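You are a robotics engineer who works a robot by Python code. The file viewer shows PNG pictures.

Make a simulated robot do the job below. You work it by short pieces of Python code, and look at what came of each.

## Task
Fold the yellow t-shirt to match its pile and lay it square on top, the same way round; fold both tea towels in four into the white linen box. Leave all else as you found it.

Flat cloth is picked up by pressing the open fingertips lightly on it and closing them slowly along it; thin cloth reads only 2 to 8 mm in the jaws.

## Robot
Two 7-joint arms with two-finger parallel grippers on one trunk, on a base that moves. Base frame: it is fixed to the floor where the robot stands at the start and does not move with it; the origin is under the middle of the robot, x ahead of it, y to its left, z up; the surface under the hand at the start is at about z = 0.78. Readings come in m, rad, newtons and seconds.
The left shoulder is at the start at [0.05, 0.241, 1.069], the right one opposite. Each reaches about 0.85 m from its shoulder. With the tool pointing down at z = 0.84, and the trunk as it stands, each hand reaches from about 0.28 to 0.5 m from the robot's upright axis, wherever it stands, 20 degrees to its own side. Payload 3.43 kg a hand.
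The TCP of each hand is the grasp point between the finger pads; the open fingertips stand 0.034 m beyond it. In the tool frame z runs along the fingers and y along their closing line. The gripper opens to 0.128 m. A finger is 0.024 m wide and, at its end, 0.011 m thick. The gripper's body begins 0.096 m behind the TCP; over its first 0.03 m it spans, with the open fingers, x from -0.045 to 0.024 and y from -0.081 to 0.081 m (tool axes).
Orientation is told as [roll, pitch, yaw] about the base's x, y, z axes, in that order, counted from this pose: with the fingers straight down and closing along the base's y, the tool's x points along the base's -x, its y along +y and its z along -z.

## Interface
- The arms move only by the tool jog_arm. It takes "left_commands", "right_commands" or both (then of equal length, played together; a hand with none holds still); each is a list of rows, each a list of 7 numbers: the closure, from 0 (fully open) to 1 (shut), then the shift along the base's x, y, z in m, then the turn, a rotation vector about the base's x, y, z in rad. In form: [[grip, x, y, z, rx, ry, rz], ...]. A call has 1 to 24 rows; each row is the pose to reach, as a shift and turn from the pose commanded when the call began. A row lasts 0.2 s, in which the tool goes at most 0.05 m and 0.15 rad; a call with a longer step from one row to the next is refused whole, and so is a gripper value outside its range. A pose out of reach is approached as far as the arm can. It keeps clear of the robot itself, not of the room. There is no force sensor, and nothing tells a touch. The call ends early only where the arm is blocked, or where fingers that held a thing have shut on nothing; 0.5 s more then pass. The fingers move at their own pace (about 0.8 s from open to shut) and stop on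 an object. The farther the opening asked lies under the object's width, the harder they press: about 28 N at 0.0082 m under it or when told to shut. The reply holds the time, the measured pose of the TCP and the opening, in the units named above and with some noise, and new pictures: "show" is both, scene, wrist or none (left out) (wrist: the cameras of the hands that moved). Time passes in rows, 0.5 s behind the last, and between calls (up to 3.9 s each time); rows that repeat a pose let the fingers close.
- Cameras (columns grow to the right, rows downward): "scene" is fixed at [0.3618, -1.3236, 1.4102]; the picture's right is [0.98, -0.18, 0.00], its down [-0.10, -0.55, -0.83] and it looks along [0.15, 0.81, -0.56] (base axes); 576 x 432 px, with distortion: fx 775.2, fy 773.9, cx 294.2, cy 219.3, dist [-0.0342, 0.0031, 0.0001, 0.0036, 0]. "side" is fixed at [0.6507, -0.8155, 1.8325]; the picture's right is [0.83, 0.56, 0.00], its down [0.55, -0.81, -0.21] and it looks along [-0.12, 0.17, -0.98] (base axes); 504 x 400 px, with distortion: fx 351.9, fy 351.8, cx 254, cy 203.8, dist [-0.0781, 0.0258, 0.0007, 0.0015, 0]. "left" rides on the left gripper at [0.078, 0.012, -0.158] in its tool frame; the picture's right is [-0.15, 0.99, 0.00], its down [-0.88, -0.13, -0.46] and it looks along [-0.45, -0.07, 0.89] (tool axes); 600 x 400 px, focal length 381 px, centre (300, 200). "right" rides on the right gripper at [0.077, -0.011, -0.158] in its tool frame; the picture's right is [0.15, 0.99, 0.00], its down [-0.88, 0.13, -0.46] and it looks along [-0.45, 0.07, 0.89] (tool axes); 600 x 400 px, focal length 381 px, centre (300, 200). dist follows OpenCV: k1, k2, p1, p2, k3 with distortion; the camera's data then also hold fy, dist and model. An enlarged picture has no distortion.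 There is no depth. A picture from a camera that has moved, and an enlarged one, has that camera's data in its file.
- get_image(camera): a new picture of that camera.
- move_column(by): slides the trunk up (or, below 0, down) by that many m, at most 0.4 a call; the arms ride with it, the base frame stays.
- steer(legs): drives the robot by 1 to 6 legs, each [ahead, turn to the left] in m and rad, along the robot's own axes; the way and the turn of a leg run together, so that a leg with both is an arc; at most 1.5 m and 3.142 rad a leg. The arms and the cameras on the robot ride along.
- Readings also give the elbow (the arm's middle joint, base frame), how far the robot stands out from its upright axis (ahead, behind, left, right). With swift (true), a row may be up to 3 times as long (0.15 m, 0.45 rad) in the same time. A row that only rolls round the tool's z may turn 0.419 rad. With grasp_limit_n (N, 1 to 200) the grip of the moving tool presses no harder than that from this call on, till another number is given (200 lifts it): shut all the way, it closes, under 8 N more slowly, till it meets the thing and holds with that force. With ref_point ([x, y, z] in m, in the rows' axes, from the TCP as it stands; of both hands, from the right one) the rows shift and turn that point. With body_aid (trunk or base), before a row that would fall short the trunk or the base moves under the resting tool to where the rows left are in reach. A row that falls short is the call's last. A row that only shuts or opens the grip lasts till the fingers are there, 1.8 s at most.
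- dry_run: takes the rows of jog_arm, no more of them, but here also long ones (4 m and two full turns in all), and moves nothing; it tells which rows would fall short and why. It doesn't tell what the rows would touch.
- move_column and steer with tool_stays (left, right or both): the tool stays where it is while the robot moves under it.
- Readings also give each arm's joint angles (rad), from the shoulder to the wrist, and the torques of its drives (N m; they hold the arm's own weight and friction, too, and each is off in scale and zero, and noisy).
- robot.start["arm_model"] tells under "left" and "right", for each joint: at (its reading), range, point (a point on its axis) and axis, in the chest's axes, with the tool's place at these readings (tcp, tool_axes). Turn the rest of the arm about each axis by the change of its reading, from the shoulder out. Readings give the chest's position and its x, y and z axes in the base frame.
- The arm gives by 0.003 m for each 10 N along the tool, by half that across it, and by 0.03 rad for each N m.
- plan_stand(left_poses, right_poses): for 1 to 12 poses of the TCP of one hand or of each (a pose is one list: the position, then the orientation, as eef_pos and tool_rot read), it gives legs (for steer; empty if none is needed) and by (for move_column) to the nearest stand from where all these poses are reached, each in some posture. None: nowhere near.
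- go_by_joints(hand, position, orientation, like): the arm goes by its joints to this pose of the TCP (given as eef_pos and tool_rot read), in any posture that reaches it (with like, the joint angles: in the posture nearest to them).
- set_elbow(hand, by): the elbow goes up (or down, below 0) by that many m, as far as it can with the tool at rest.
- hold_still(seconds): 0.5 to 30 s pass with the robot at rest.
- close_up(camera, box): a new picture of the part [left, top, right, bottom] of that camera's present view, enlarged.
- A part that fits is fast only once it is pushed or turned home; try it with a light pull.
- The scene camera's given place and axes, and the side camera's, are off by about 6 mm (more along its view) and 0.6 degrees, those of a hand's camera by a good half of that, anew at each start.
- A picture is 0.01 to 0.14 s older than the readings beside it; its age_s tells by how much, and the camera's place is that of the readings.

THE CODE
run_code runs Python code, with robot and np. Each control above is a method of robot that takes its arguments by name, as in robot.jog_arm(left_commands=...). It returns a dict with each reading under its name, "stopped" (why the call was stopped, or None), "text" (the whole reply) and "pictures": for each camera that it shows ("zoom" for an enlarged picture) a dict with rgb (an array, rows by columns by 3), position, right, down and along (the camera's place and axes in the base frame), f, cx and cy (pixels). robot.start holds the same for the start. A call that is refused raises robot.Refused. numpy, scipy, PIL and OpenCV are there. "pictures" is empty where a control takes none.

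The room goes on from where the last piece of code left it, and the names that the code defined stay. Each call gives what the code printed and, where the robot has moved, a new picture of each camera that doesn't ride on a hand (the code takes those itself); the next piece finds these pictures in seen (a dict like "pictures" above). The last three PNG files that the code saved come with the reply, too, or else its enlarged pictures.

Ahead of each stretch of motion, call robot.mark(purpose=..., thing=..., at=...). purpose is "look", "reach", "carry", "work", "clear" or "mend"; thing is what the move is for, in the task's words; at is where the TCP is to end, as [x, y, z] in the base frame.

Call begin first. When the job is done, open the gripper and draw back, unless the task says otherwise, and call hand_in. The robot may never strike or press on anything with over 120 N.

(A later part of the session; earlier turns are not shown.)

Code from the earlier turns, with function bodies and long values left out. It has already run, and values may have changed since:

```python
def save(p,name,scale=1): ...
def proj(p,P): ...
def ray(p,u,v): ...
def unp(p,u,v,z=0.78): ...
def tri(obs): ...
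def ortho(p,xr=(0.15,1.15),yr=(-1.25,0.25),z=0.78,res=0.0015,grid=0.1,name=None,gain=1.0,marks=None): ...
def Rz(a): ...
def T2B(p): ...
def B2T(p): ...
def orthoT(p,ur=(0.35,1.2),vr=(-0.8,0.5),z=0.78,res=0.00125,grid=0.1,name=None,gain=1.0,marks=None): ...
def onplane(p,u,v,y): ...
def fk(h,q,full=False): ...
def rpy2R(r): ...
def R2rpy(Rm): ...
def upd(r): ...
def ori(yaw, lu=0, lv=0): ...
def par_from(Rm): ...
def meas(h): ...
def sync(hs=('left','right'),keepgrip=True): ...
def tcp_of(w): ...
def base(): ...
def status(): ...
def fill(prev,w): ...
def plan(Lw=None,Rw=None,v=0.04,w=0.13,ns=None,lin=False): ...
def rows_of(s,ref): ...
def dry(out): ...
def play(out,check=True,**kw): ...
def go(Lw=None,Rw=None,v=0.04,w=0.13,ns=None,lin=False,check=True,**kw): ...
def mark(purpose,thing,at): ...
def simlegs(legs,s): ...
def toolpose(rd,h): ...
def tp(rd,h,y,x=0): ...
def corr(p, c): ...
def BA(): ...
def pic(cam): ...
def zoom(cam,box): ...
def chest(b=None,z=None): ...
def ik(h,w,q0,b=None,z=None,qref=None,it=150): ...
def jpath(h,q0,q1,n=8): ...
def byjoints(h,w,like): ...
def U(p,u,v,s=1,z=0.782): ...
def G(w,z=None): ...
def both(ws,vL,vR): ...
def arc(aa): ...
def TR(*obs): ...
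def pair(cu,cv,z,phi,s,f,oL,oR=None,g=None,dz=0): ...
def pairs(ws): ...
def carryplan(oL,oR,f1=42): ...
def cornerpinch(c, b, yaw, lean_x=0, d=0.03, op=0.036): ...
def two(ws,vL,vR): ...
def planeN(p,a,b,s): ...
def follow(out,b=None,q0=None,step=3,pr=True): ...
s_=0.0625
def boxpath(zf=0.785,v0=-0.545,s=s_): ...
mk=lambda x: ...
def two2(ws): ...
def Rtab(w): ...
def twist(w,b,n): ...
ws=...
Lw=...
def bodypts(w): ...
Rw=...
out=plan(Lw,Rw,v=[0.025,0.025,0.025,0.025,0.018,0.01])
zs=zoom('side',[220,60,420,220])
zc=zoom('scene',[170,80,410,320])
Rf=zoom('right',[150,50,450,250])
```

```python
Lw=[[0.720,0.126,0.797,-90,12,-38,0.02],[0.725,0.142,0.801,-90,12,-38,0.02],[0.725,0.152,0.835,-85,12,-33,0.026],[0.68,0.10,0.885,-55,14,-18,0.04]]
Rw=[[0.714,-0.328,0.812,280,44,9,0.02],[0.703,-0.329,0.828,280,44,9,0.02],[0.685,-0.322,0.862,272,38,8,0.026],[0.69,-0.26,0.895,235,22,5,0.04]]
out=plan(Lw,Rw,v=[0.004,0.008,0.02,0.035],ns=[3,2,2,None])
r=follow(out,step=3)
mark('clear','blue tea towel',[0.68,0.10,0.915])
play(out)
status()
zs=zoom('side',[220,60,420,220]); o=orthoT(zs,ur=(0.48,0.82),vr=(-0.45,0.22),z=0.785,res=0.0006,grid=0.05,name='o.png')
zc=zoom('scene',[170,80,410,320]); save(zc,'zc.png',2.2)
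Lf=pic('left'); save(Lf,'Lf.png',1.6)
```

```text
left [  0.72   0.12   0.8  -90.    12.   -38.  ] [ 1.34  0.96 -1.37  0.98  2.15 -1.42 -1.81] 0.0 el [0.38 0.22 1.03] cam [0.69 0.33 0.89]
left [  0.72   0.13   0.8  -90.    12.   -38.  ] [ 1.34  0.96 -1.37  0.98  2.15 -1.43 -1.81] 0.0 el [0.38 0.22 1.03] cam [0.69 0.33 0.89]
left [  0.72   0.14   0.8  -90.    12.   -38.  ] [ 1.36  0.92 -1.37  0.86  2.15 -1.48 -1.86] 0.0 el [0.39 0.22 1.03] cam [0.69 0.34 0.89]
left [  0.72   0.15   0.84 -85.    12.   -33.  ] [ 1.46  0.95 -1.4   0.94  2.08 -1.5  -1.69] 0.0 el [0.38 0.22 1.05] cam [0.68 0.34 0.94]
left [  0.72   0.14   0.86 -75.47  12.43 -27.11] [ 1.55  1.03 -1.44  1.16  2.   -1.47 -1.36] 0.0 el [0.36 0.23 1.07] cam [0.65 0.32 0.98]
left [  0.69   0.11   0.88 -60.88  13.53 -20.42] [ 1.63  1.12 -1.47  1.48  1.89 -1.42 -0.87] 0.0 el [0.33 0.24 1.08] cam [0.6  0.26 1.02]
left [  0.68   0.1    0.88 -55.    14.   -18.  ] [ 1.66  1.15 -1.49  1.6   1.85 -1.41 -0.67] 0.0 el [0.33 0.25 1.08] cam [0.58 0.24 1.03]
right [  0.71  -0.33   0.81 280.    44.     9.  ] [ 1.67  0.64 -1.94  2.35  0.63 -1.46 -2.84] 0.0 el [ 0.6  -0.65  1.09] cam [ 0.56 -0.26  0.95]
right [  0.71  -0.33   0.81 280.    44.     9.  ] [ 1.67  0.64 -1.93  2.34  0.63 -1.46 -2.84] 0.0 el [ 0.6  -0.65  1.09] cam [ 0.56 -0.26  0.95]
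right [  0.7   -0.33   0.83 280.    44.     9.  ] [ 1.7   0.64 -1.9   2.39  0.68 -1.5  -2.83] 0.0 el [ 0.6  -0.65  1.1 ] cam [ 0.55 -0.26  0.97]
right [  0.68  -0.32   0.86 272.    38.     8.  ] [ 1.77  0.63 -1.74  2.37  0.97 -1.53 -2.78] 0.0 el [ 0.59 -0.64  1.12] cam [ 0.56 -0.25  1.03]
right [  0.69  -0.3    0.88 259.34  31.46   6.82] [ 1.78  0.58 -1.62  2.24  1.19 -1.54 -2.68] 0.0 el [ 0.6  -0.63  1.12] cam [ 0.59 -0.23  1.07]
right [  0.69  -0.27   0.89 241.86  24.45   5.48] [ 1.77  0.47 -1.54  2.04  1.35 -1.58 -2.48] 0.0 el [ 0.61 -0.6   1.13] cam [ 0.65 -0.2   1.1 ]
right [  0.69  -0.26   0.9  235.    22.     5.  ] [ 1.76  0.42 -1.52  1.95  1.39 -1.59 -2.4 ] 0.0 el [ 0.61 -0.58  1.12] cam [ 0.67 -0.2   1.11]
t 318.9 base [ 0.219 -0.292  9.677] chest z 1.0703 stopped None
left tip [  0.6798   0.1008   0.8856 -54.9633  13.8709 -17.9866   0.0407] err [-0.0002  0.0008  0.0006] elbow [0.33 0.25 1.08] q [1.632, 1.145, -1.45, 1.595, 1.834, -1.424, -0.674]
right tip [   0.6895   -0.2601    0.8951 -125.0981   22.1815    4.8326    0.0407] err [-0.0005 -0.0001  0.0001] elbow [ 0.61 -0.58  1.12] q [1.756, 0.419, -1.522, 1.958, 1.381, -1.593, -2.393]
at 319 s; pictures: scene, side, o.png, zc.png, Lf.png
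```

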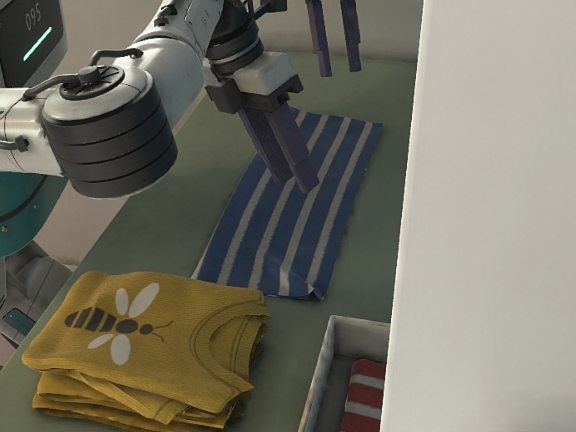

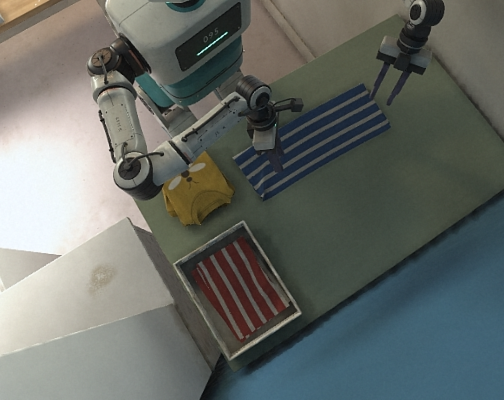

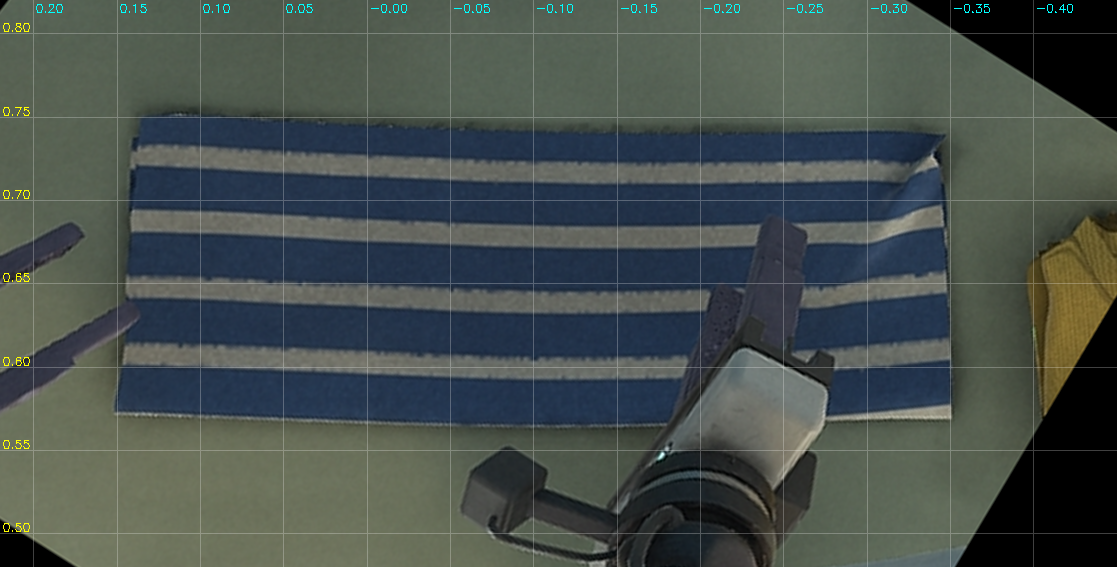

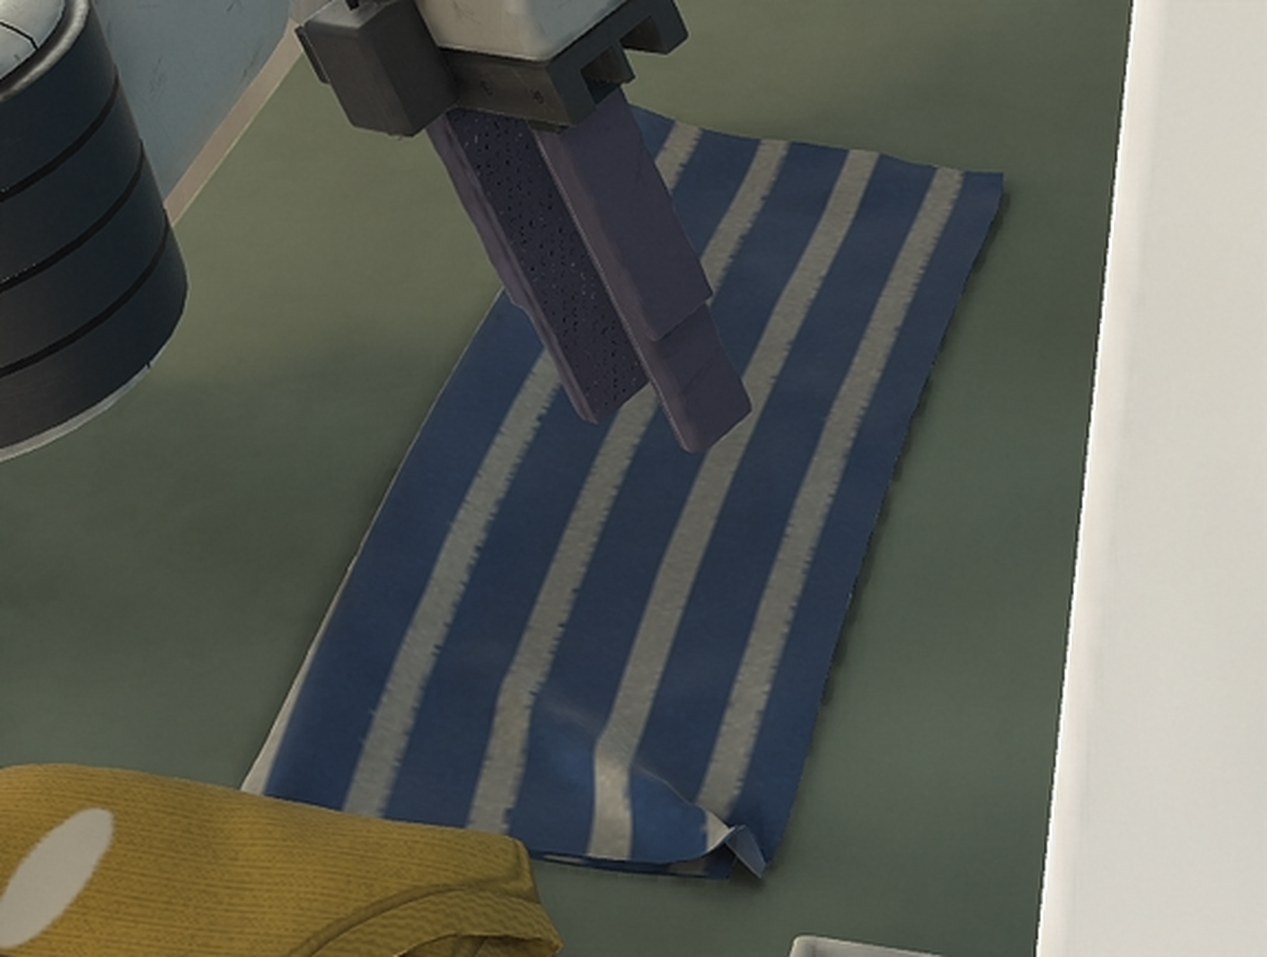

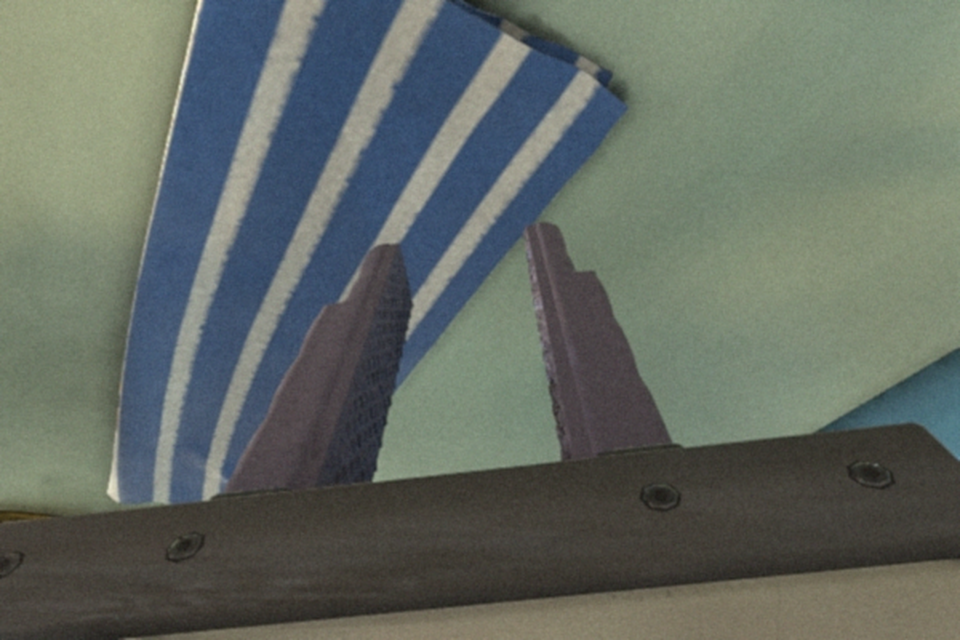

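```python
cu,cv=0.653,-0.1015
Lp,Rp=pairs([(cu,cv,0.82,180,s_,0,18,-9,0.05,0.0009),(cu,cv,0.792,180,s_,0,18,-9,0.05,0.0009),(cu,cv,0.783,180,s_,0,18,-9,0.05,0.0009)])
Lw=[[0.61,0.0,0.865,-18,17,-7,0.05]]+Lp
Rw=[[0.713,-0.18,0.865,197,13,2,0.05]]+Rp
out=plan(Lw,Rw,v=[0.035,0.03,0.014,0.005])
r=follow(out,step=3); print(dry(out))
print(type(r), r if not isinstance(r,(list,np.ndarray)) else len(r))
```

```text
left [  0.68   0.1    0.88 -55.    14.   -18.  ] [ 1.63  1.15 -1.45  1.6   1.83 -1.42 -0.67] 0.0 el [0.33 0.25 1.08] cam [0.58 0.24 1.03]
left [  0.64   0.06   0.88 -34.99  15.74 -12.43] [ 1.67  1.22 -1.48  1.94  1.71 -1.38 -0.06] 0.0 el [0.3  0.25 1.08] cam [0.51 0.15 1.03]
left [  0.61   0.     0.86 -18.    17.    -7.  ] [ 1.69  1.15 -1.52  2.19  1.55 -1.39  0.56] 0.0 el [0.32 0.25 1.09] cam [0.46 0.05 1.02]
left [ 0.59 -0.09  0.83 -1.85 17.9  -0.76] [ 1.66  0.82 -1.59  2.31  1.35 -1.48  1.3 ] 0.0 el [0.42 0.2  1.09] cam [ 0.44 -0.08  0.99]
left [ 0.59 -0.1   0.79  0.   18.   -0.  ] [ 1.58  0.76 -1.67  2.31  1.21 -1.45  1.41] 0.0 el [0.43 0.19 1.07] cam [ 0.43 -0.1   0.95]
left [ 0.59 -0.1   0.78  0.   18.   -0.  ] [ 1.57  0.76 -1.68  2.31  1.18 -1.43  1.42] 0.0 el [0.43 0.19 1.07] cam [ 0.43 -0.1   0.94]
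right [  0.69  -0.26   0.9  235.    22.     5.  ] [ 1.76  0.42 -1.52  1.96  1.38 -1.59 -2.4 ] 0.0 el [ 0.61 -0.58  1.12] cam [ 0.67 -0.2   1.11]
right [  0.71  -0.22   0.88 214.08  17.04   3.5 ] [ 1.71  0.29 -1.51  1.72  1.42 -1.6  -2.14] 0.0 el [ 0.62 -0.54  1.11] cam [ 0.73 -0.18  1.1 ]
right [  0.71  -0.18   0.86 197.    13.     2.  ] [ 1.67  0.12 -1.52  1.47  1.44 -1.6  -1.92] 0.0 el [ 0.62 -0.49  1.1 ] cam [ 0.76 -0.16  1.08]
right [  0.72  -0.11   0.83 181.71   9.4    0.22] [ 1.62 -0.16 -1.54  1.06  1.44 -1.58 -1.78] 0.0 el [ 0.6  -0.4   1.08] cam [ 0.78 -0.11  1.04]
right [  0.72  -0.1    0.79 180.     9.    -0.  ] [ 1.55 -0.2  -1.58  1.    1.4  -1.52 -1.77] 0.0 el [ 0.59 -0.39  1.06] cam [ 0.78 -0.1   1.  ]
right [  0.72  -0.1    0.78 180.     9.    -0.  ] [ 1.53 -0.2  -1.59  0.99  1.39 -1.51 -1.77] 0.0 el [ 0.59 -0.39  1.06] cam [ 0.78 -0.1   0.99]
every row is in reach
<class 'dict'> {'left': array([ 1.5657,  0.7594, -1.6816,  2.3093,  1.1796, -1.4346,  1.4154]), 'right': array([ 1.5338, -0.204 , -1.5928,  0.9922,  1.3943, -1.5079, -1.7651])}
at 319 s; pictures: scene, side
```

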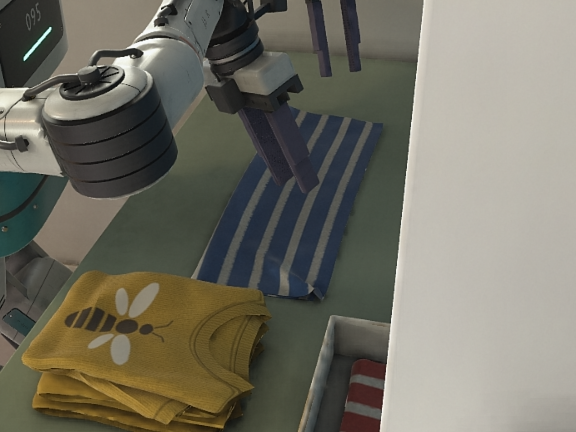

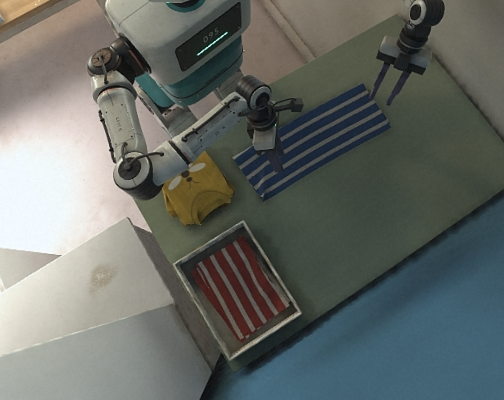

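```python
mark('reach','blue tea towel, middle line',[0.653,-0.1015,0.815])
play(out)
status()
cl=[G(0.044),G(0),G(0)]
go(cl,cl,ns=[1,7,2],lin=True)
status()
zl=zoom('left',[120,50,480,290]); save(zl,'zl.png',1.5)
zr=zoom('right',[120,50,480,290]); save(zr,'zr.png',1.5)
zc=zoom('scene',[170,80,410,320]); save(zc,'zc.png',1.8)
```

```text
t 322.0 base [ 0.219 -0.292  9.677] chest z 1.069 stopped None
left tip [ 0.5903 -0.1009  0.786  -0.0059 18.2201 -0.0019  0.049 ] err [-0.0002  0.0006  0.0021] elbow [0.43 0.19 1.07] q [1.587, 0.763, -1.693, 2.313, 1.19, -1.426, 1.417]
right tip [   0.7156   -0.1018    0.7841 -179.9435    9.1103   -0.2183    0.0486] err [ 0.0001 -0.0003  0.002 ] elbow [ 0.59 -0.39  1.06] q [1.545, -0.206, -1.6, 0.99, 1.407, -1.508, -1.766]
t 331.4 base [ 0.219 -0.292  9.677] chest z 1.0689 stopped None
left tip [ 0.5905 -0.1007  0.7857 -0.1205 18.2773 -0.0384  0.0025] err [-0.      0.0008  0.0018] elbow [0.43 0.19 1.07] q [1.585, 0.764, -1.691, 2.314, 1.185, -1.426, 1.415]
right tip [   0.715    -0.1012    0.7844 -179.8587    9.2243    0.1364    0.0065] err [-0.0005  0.0003  0.0023] elbow [ 0.59 -0.39  1.06] q [1.545, -0.202, -1.597, 0.998, 1.403, -1.506, -1.763]
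at 331 s; pictures: scene, side, zl.png, zr.png, zc.png
```

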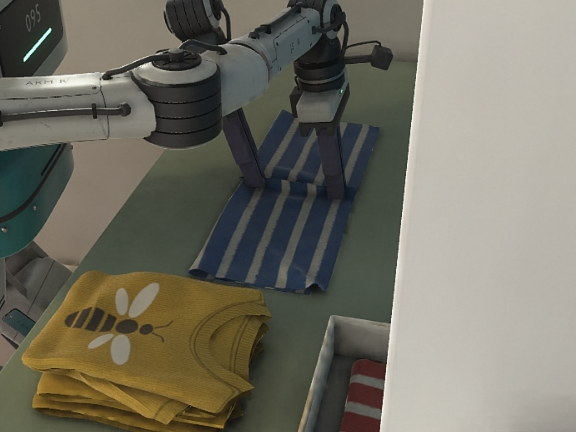

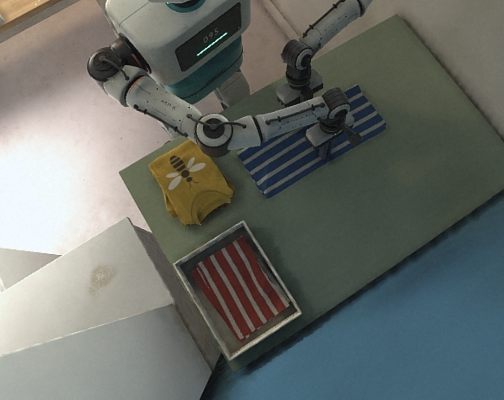

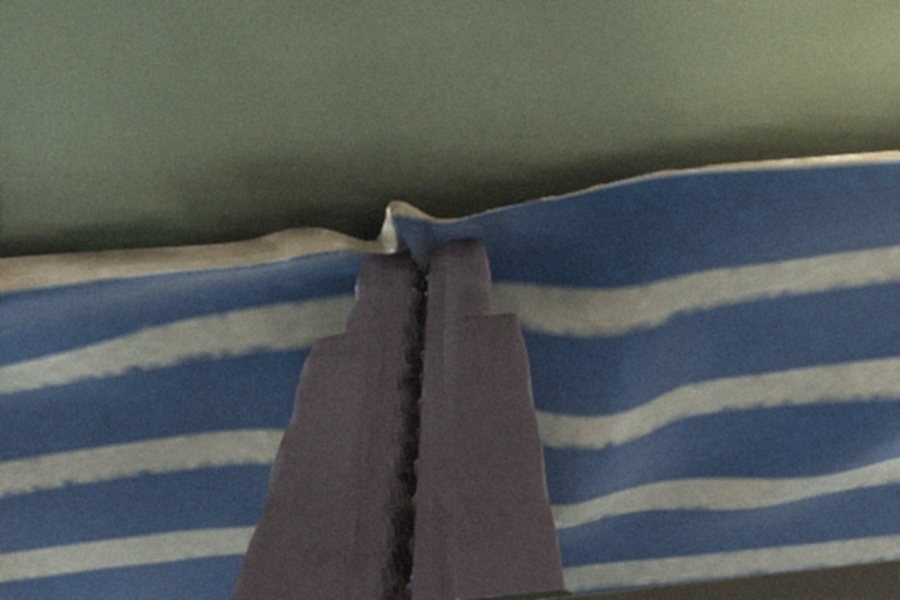

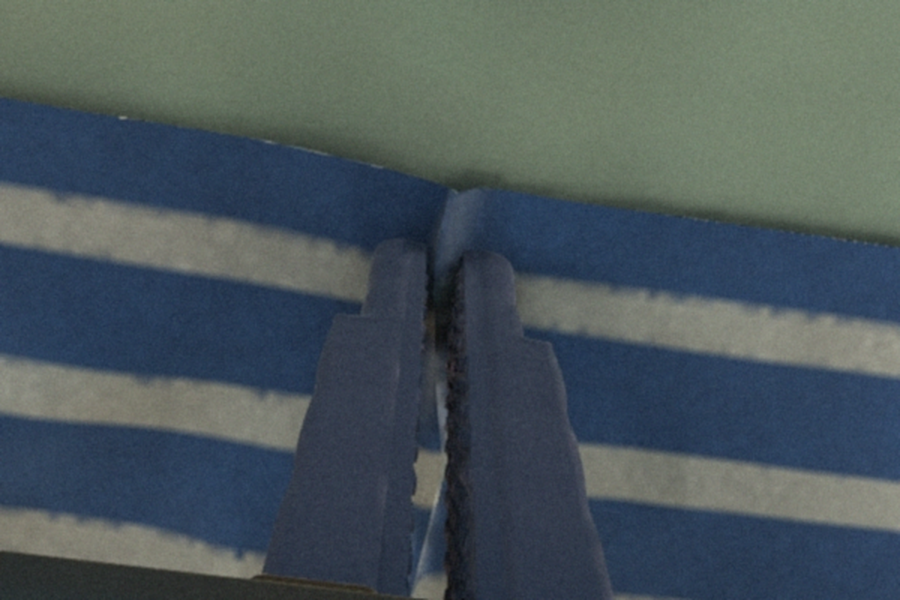

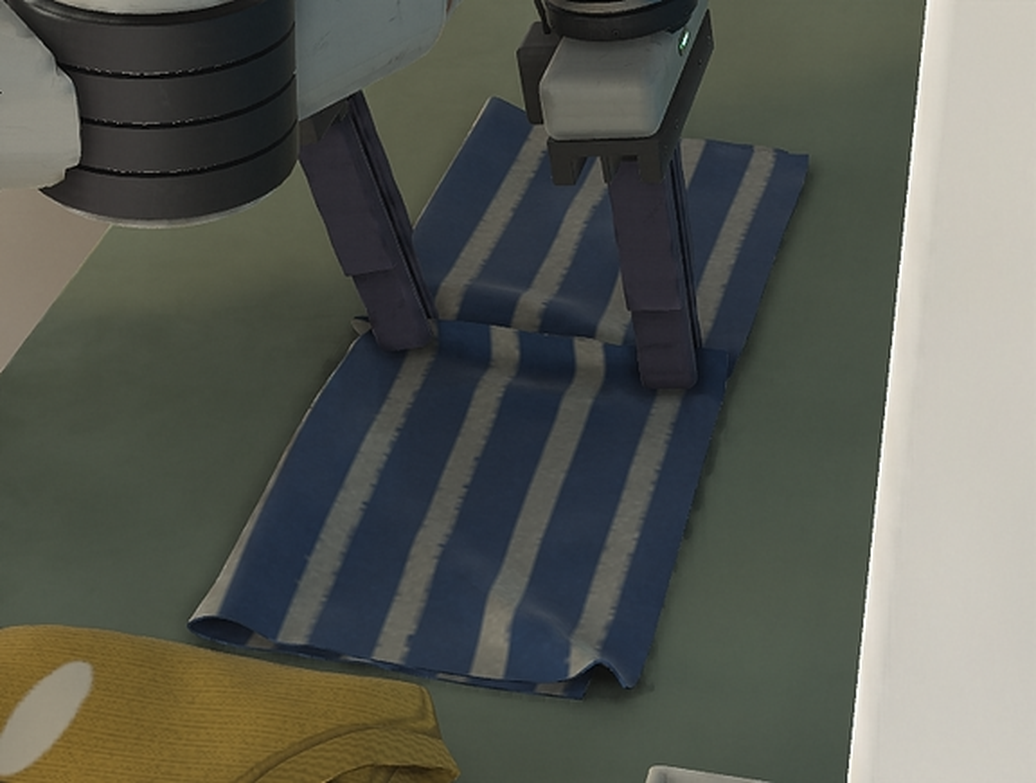

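```python
zs=zoom('side',[220,60,420,220]); o=orthoT(zs,ur=(0.48,0.82),vr=(-0.45,0.22),z=0.785,res=0.0006,grid=0.05,name='o.png')
lift=[(cu,cv,0.86,180,s_,2,18,-9,0,0),(cu,cv-0.005,0.96,178,s_,7,18,-9,0,0),(cu+0.005,cv-0.025,1.045,168,s_,15,18,-9,0,0),(0.69,-0.19,1.11,140,s_,32,19,-9,0,0),(0.76,-0.26,1.13,113,s_,46,20,-9,0,0)]
Lw,Rw=pairs(lift)
out=plan(Lw,Rw,v=0.03,w=0.11)
r=follow(out,step=3); print(dry(out))
```

```text
left [ 0.59 -0.1   0.78  0.   18.   -0.  ] [ 1.58  0.76 -1.69  2.31  1.19 -1.43  1.42] 0.0 el [0.43 0.19 1.07] cam [ 0.43 -0.1   0.94]
left [ 0.59 -0.1   0.86  0.   18.    2.  ] [ 1.74  0.73 -1.56  2.29  1.43 -1.56  1.39] 0.0 el [0.43 0.18 1.11] cam [ 0.43 -0.11  1.02]
left [ 0.59 -0.1   0.94 -1.22 18.14  5.21] [ 1.9   0.66 -1.45  2.2   1.64 -1.7   1.35] 0.0 el [0.44 0.16 1.16] cam [ 0.43 -0.12  1.09]
left [ 0.59 -0.11  1.01 -5.71 19.03  8.98] [ 2.04  0.56 -1.38  2.06  1.77 -1.84  1.24] 0.0 el [0.44 0.14 1.2 ] cam [ 0.43 -0.13  1.16]
left [  0.6   -0.12   1.06 -16.21  22.39  11.36] [ 2.13  0.47 -1.34  1.94  1.79 -1.92  1.02] 0.0 el [0.44 0.11 1.22] cam [ 0.44 -0.13  1.21]
left [  0.63  -0.14   1.1  -34.11  31.9   12.23] [ 2.18  0.39 -1.32  1.88  1.67 -1.92  0.7 ] 0.0 el [0.45 0.09 1.24] cam [ 0.45 -0.12  1.23]
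left [  0.67  -0.17   1.12 -50.92  41.06   9.72] [ 2.18  0.34 -1.34  1.84  1.5  -1.83  0.4 ] 0.0 el [0.45 0.08 1.24] cam [ 0.49 -0.12  1.24]
left [  0.74  -0.2    1.13 -67.    50.16  -0.44] [ 2.1   0.35 -1.36  1.81  1.31 -1.59  0.12] 0.0 el [0.47 0.08 1.22] cam [ 0.56 -0.11  1.23]
right [  0.72  -0.1    0.78 180.     9.    -0.  ] [ 1.54 -0.2  -1.6   0.99  1.4  -1.51 -1.77] 0.0 el [ 0.59 -0.39  1.06] cam [ 0.78 -0.1   0.99]
right [  0.72  -0.1    0.86 180.     9.     2.  ] [ 1.66 -0.17 -1.5   1.02  1.47 -1.6  -1.77] 0.0 el [ 0.6 -0.4  1.1] cam [ 0.78 -0.11  1.07]
right [  0.72  -0.11   0.94 178.78   9.14   5.36] [ 1.77 -0.13 -1.4   1.04  1.54 -1.67 -1.77] 0.0 el [ 0.6  -0.41  1.13] cam [ 0.78 -0.13  1.15]
right [  0.72  -0.12   1.01 174.29  10.1    9.73] [ 1.87 -0.05 -1.31  1.08  1.59 -1.71 -1.7 ] 0.0 el [ 0.6  -0.44  1.16] cam [ 0.78 -0.16  1.21]
right [  0.72  -0.15   1.06 163.79  13.69  14.28] [ 1.93  0.09 -1.25  1.22  1.61 -1.72 -1.5 ] 0.0 el [ 0.6  -0.48  1.18] cam [ 0.77 -0.23  1.26]
right [  0.73  -0.21   1.1  145.89  23.86  18.33] [ 1.96  0.32 -1.2   1.51  1.56 -1.69 -1.13] 0.0 el [ 0.6  -0.55  1.19] cam [ 0.73 -0.33  1.29]
right [  0.75  -0.27   1.12 129.08  34.46  17.13] [ 1.98  0.48 -1.2   1.7   1.46 -1.68 -0.85] 0.0 el [ 0.59 -0.6   1.19] cam [ 0.7  -0.4   1.29]
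right [  0.78  -0.32   1.13 113.    45.86   9.69] [ 2.    0.57 -1.26  1.82  1.29 -1.71 -0.62] 0.0 el [ 0.58 -0.63  1.19] cam [ 0.68 -0.44  1.28]
every row is in reach
at 331 s; pictures: scene, side, o.png
```

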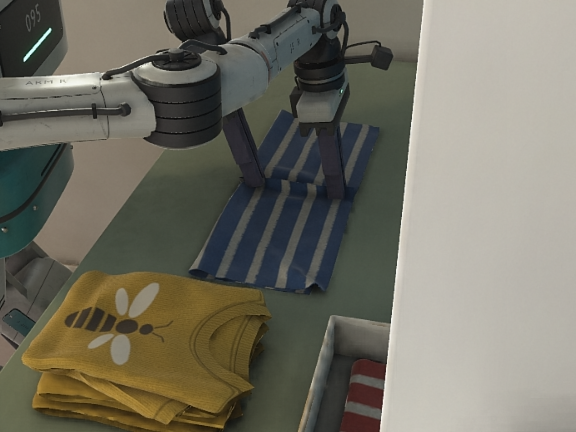

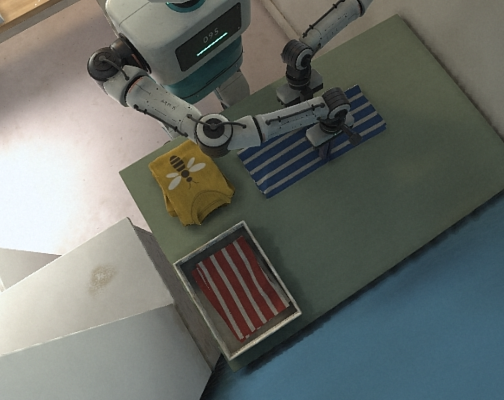

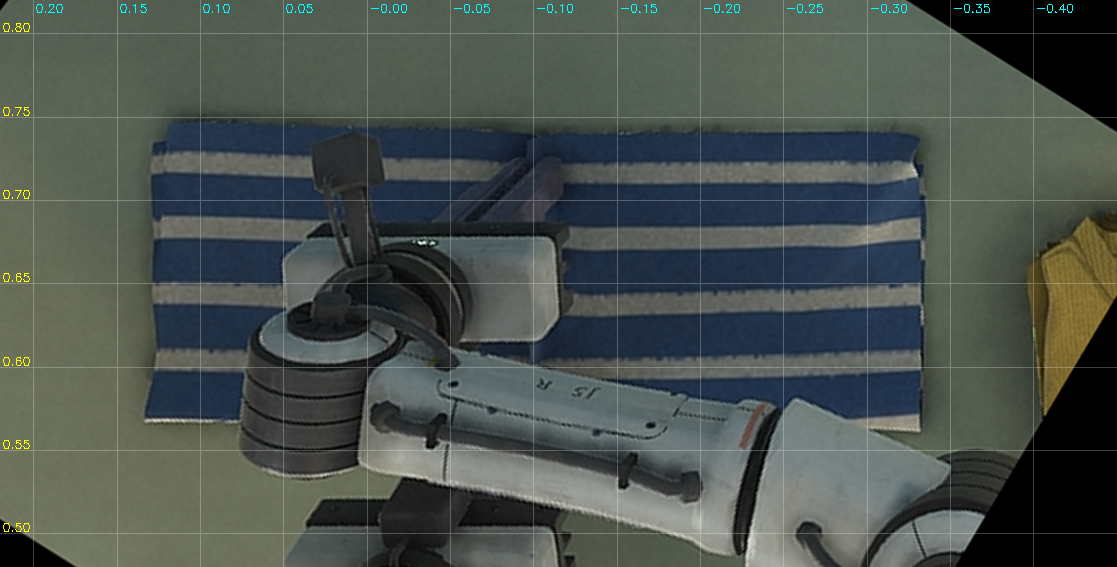

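```python
mark('carry','blue tea towel',[0.76,-0.26,1.15])
play(out)
status()
zs=zoom('side',[230,110,370,230]); save(zs,'zs.png',1.8)
zc=zoom('scene',[250,0,450,280]); save(zc,'zc.png',1.8)
Lf=pic('left'); save(Lf,'Lf.png',1.5)
```

```text
t 336.1 base [ 0.219 -0.292  9.677] chest z 1.069 stopped None
left tip [  0.7356  -0.2019   1.1304 -67.0138  50.3501  -0.4468   0.0022] err [0.0001 0.0006 0.0004] elbow [0.44 0.08 1.26] q [2.262, 0.375, -1.539, 1.813, 1.419, -1.438, 0.159]
right tip [  0.7845  -0.3181   1.1306 112.927   45.7775   9.4315   0.0022] err [ 0.0001 -0.0005  0.0006] elbow [ 0.58 -0.63  1.19] q [1.993, 0.562, -1.248, 1.812, 1.281, -1.726, -0.618]
at 337 s; pictures: scene, side, zs.png, zc.png, Lf.png
```

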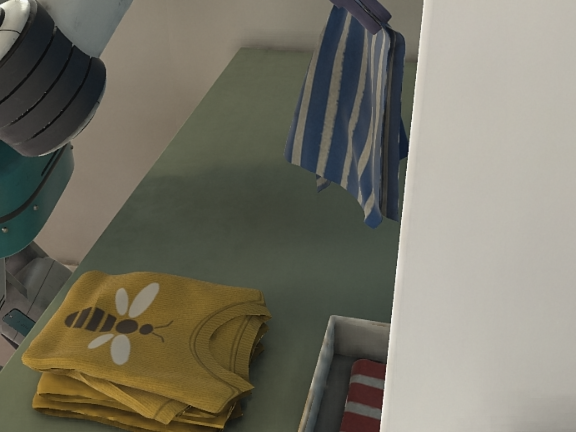

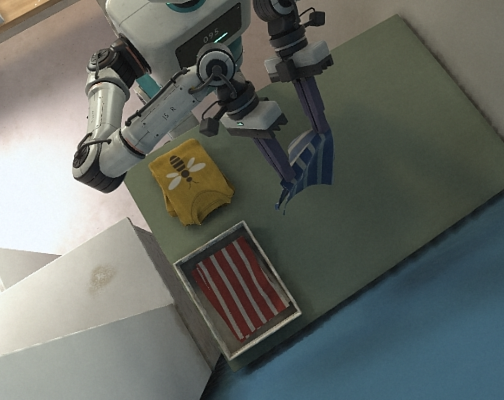

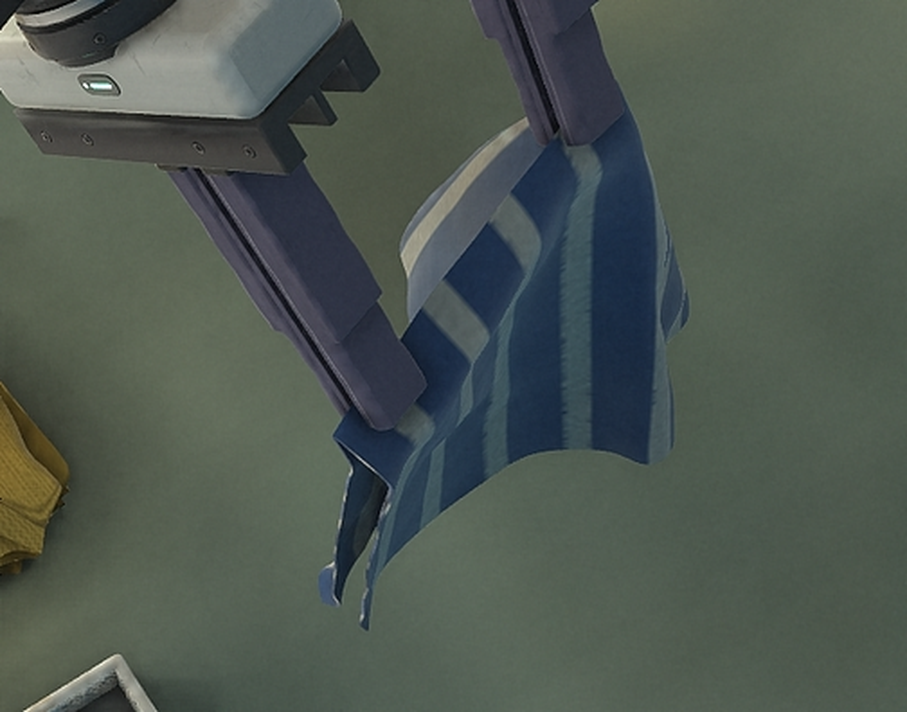

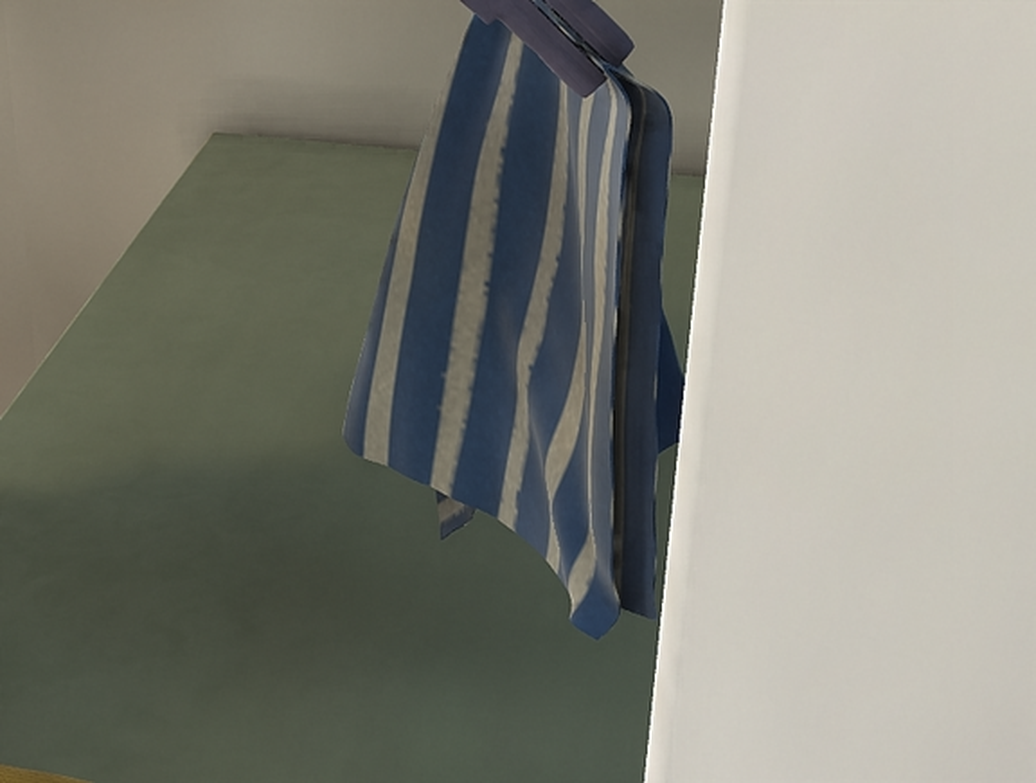

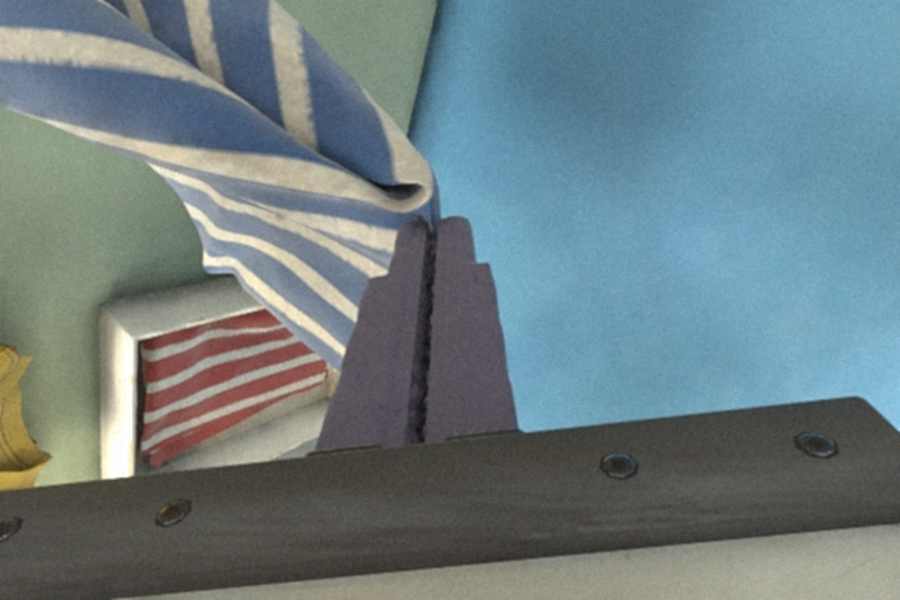

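```python
zc=zoom('scene',[270,0,430,240]); save(zc,'zc.png',2.2)
Rf=pic('right'); save(Rf,'Rf.png',1.8)
Lf=pic('left'); save(Lf,'Lf.png',1.8)
```

```text
at 339 s; pictures: zc.png, Rf.png, Lf.png
```

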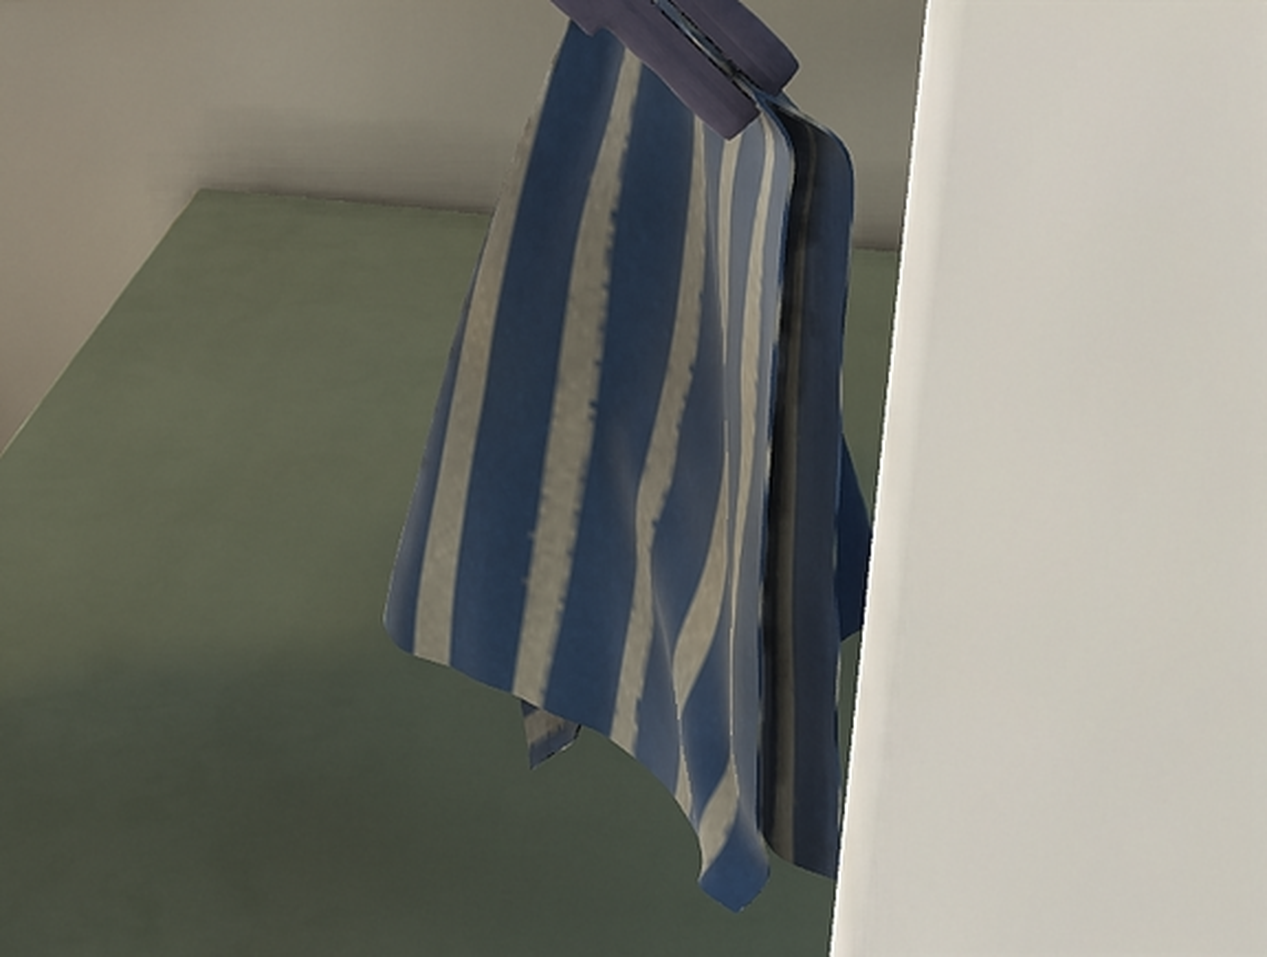

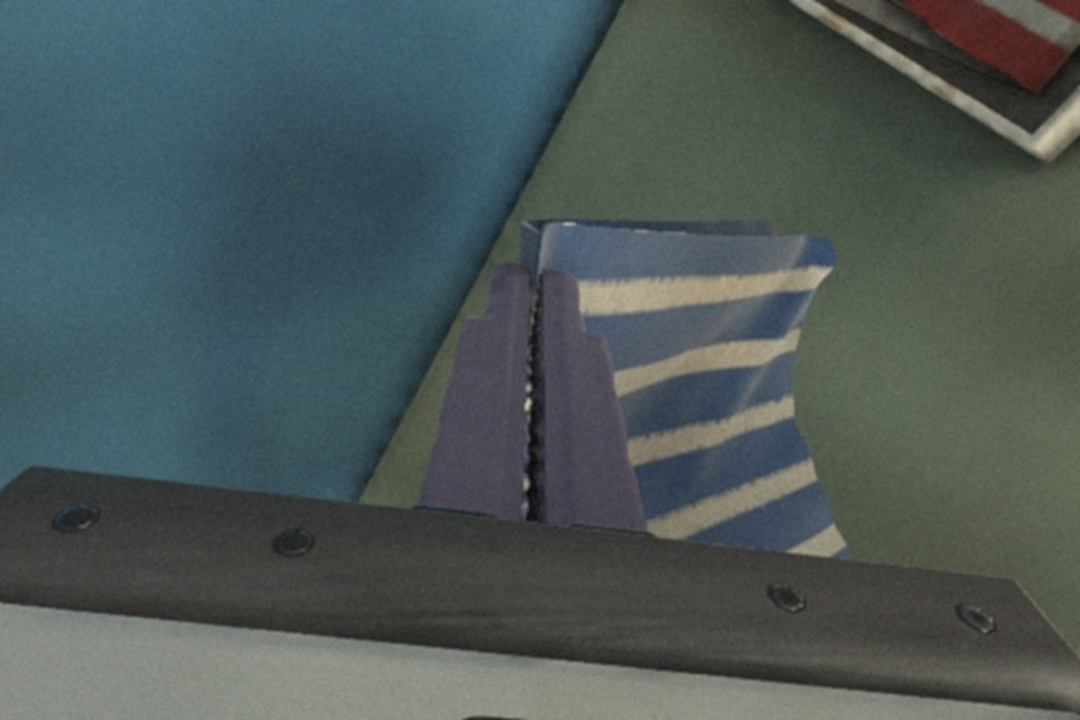

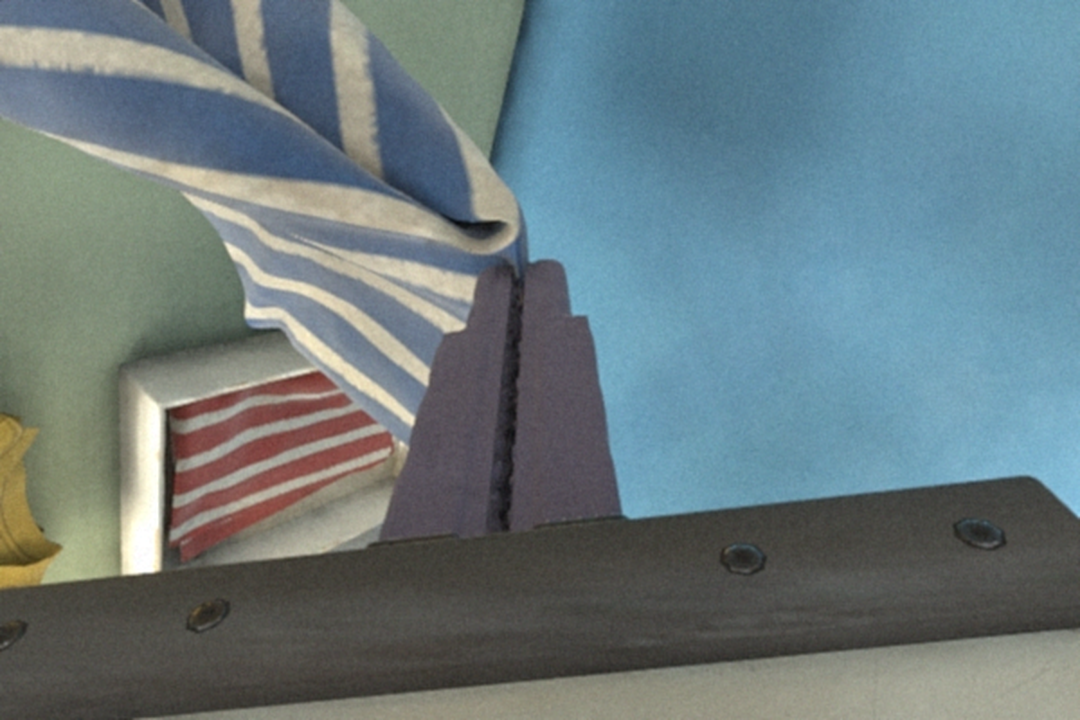

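```python
zs=zoom('side',[260,160,320,225]); save(zs,'zs.png',1.6)
print('C',TR((zc,738,912,2.2),(Rf,812,238,1.8)))
print('C2',TR((zc,699,882,2.2),(Rf,835,265,1.8)))
for z in [0.89,0.90,0.91]: print('D',U(Rf,770,224,1.8,z))
for z in [0.84,0.86,0.88]: print('low',U(zc,532,768,2.2,z))
ph=116; aw=np.array([np.sin(np.radians(ph)),-np.cos(np.radians(ph))]); E0=np.array([0.625,-0.18]); print(aw)
def Ep(d): return tuple(E0+d*aw)
dr=[(0.68,-0.205,1.105,115,s_,38,20,-9,0,0),(*Ep(-0.02),1.06,ph,s_,30,20,-9,0,0),(*Ep(0.005),1.015,ph,s_,29,20,-9,0,0),(*Ep(0.06),0.955,ph,s_,28,20,-9,0,0),(*Ep(0.14),0.87,ph,s_,27,20,-9,0,0),(*Ep(0.205),0.803,ph,s_,26,20,-9,0,0)]
Lw,Rw=pairs(dr)
out=plan(Lw,Rw,v=[0.03,0.025,0.02,0.025,0.028,0.025],w=0.11)
r=follow(out,step=3); print(dry(out))
```

```text
C (array([ 0.8022, -0.3385,  0.9001]), np.float64(8.2))
C2 (array([ 0.7861, -0.3341,  0.9029]), np.float64(1.7))
D [ 0.8364 -0.3251  0.89  ]
D [ 0.8324 -0.3274  0.9   ]
D [ 0.8283 -0.3298  0.91  ]
low [ 0.7101 -0.1894  0.84  ]
low [ 0.7155 -0.2203  0.86  ]
low [ 0.7209 -0.2512  0.88  ]
[0.8988 0.4384]
left [  0.74  -0.2    1.13 -67.    50.16  -0.44] [ 2.26  0.37 -1.54  1.81  1.42 -1.44  0.16] 0.0 el [0.44 0.08 1.26] cam [ 0.56 -0.11  1.23]
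left [  0.67  -0.16   1.11 -65.38  44.7   -1.57] [ 2.28  0.57 -1.48  2.01  1.57 -1.5   0.18] 0.0 el [0.41 0.13 1.25] cam [ 0.5  -0.06  1.22]
left [  0.61  -0.14   1.08 -64.33  38.66  -3.58] [ 2.29  0.7  -1.42  2.18  1.74 -1.54  0.26] 0.0 el [0.38 0.17 1.24] cam [ 0.45 -0.04  1.21]
left [  0.58  -0.13   1.05 -64.    35.34  -5.01] [ 2.25  0.79 -1.42  2.31  1.75 -1.5   0.3 ] 0.0 el [0.37 0.18 1.22] cam [ 0.44 -0.02  1.17]
left [  0.61  -0.12   1.   -64.    34.58  -5.38] [ 2.13  0.83 -1.52  2.33  1.59 -1.42  0.26] 0.0 el [0.38 0.2  1.19] cam [ 0.47 -0.01  1.13]
left [  0.65  -0.1    0.96 -64.    33.93  -5.7 ] [ 2.01  0.87 -1.62  2.27  1.43 -1.33  0.18] 0.0 el [0.39 0.2  1.16] cam [0.51 0.01 1.09]
left [  0.69  -0.08   0.9  -64.    33.4   -5.96] [ 1.88  0.88 -1.71  2.17  1.29 -1.21  0.08] 0.0 el [0.39 0.21 1.13] cam [0.55 0.03 1.04]
left [  0.74  -0.06   0.85 -64.    32.83  -6.24] [ 1.76  0.85 -1.77  2.    1.21 -1.07 -0.02] 0.0 el [0.4  0.21 1.11] cam [0.6  0.05 0.99]
left [  0.78  -0.03   0.8  -64.    32.14  -6.58] [ 1.66  0.8  -1.81  1.79  1.2  -0.94 -0.14] 0.0 el [0.42 0.2  1.08] cam [0.64 0.08 0.94]
right [  0.78  -0.32   1.13 113.    45.86   9.69] [ 1.99  0.57 -1.25  1.82  1.28 -1.72 -0.62] 0.0 el [ 0.58 -0.63  1.19] cam [ 0.68 -0.44  1.28]
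right [  0.73  -0.27   1.11 114.62  40.12   8.43] [ 2.02  0.41 -1.24  1.82  1.39 -1.82 -0.47] 0.0 el [ 0.59 -0.58  1.2 ] cam [ 0.63 -0.39  1.28]
right [  0.66  -0.25   1.08 115.67  33.89   6.33] [ 2.03  0.31 -1.21  1.87  1.53 -1.9  -0.31] 0.0 el [ 0.59 -0.55  1.21] cam [ 0.59 -0.36  1.26]
right [  0.64  -0.24   1.05 116.    30.51   4.87] [ 1.98  0.26 -1.25  1.92  1.55 -1.89 -0.22] 0.0 el [ 0.6  -0.54  1.2 ] cam [ 0.58 -0.35  1.23]
right [  0.67  -0.23   1.   116.    29.76   4.5 ] [ 1.89  0.26 -1.34  1.89  1.44 -1.81 -0.26] 0.0 el [ 0.61 -0.53  1.17] cam [ 0.61 -0.33  1.19]
right [  0.71  -0.21   0.96 116.    29.11   4.19] [ 1.81  0.23 -1.43  1.79  1.32 -1.72 -0.33] 0.0 el [ 0.61 -0.52  1.14] cam [ 0.65 -0.31  1.14]
right [  0.75  -0.19   0.9  116.    28.58   3.92] [ 1.72  0.18 -1.51  1.63  1.22 -1.6  -0.42] 0.0 el [ 0.62 -0.51  1.12] cam [ 0.69 -0.29  1.09]
right [  0.79  -0.17   0.85 116.    28.01   3.65] [ 1.63  0.1  -1.58  1.41  1.15 -1.47 -0.52] 0.0 el [ 0.62 -0.48  1.09] cam [ 0.74 -0.27  1.04]
right [  0.84  -0.15   0.8  116.    27.31   3.31] [ 1.55 -0.02 -1.62  1.1   1.12 -1.34 -0.66] 0.0 el [ 0.61 -0.44  1.06] cam [ 0.79 -0.25  0.99]
every row is in reach
at 339 s; pictures: scene, side, zs.png
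```

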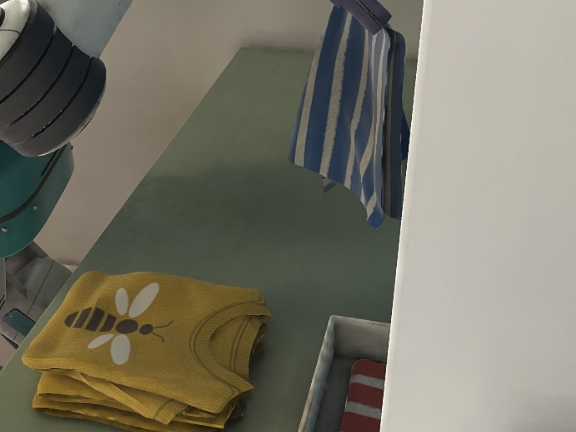

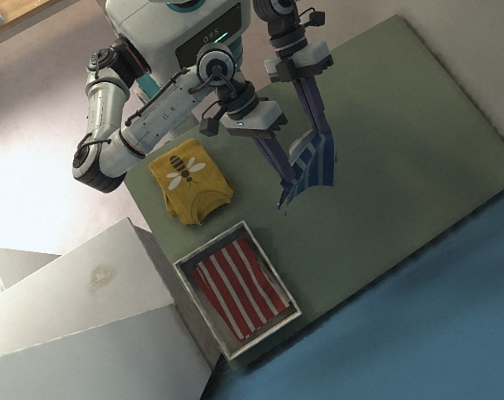

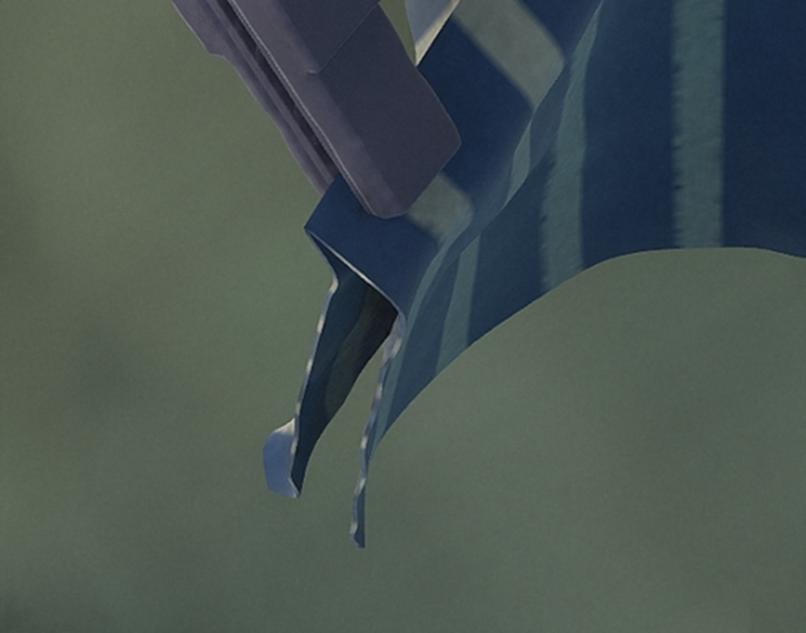

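```python
mark('mend','blue tea towel',[0.81,-0.09,0.83])
play(out)
status()
Lf=pic('left'); save(Lf,'Lf.png',1.6)
Rf=pic('right'); save(Rf,'Rf.png',1.6)
zc=zoom('scene',[220,100,430,300]); save(zc,'zc.png',1.8)
```

```text
t 344.1 base [ 0.219 -0.292  9.677] chest z 1.0697 stopped None
left tip [  0.7816  -0.0332   0.8036 -64.1155  31.8312  -6.5308   0.0022] err [-0.0003  0.0008  0.0006] elbow [0.42 0.2  1.08] q [1.642, 0.798, -1.787, 1.787, 1.199, -0.955, -0.157]
right tip [  0.8363  -0.147    0.8027 115.9456  27.5104   3.3508   0.0022] err [-0.0003 -0.0007 -0.0003] elbow [ 0.61 -0.44  1.08] q [1.618, -0.026, -1.749, 1.112, 1.227, -1.267, -0.62]
at 344 s; pictures: scene, side, Lf.png, Rf.png, zc.png
```

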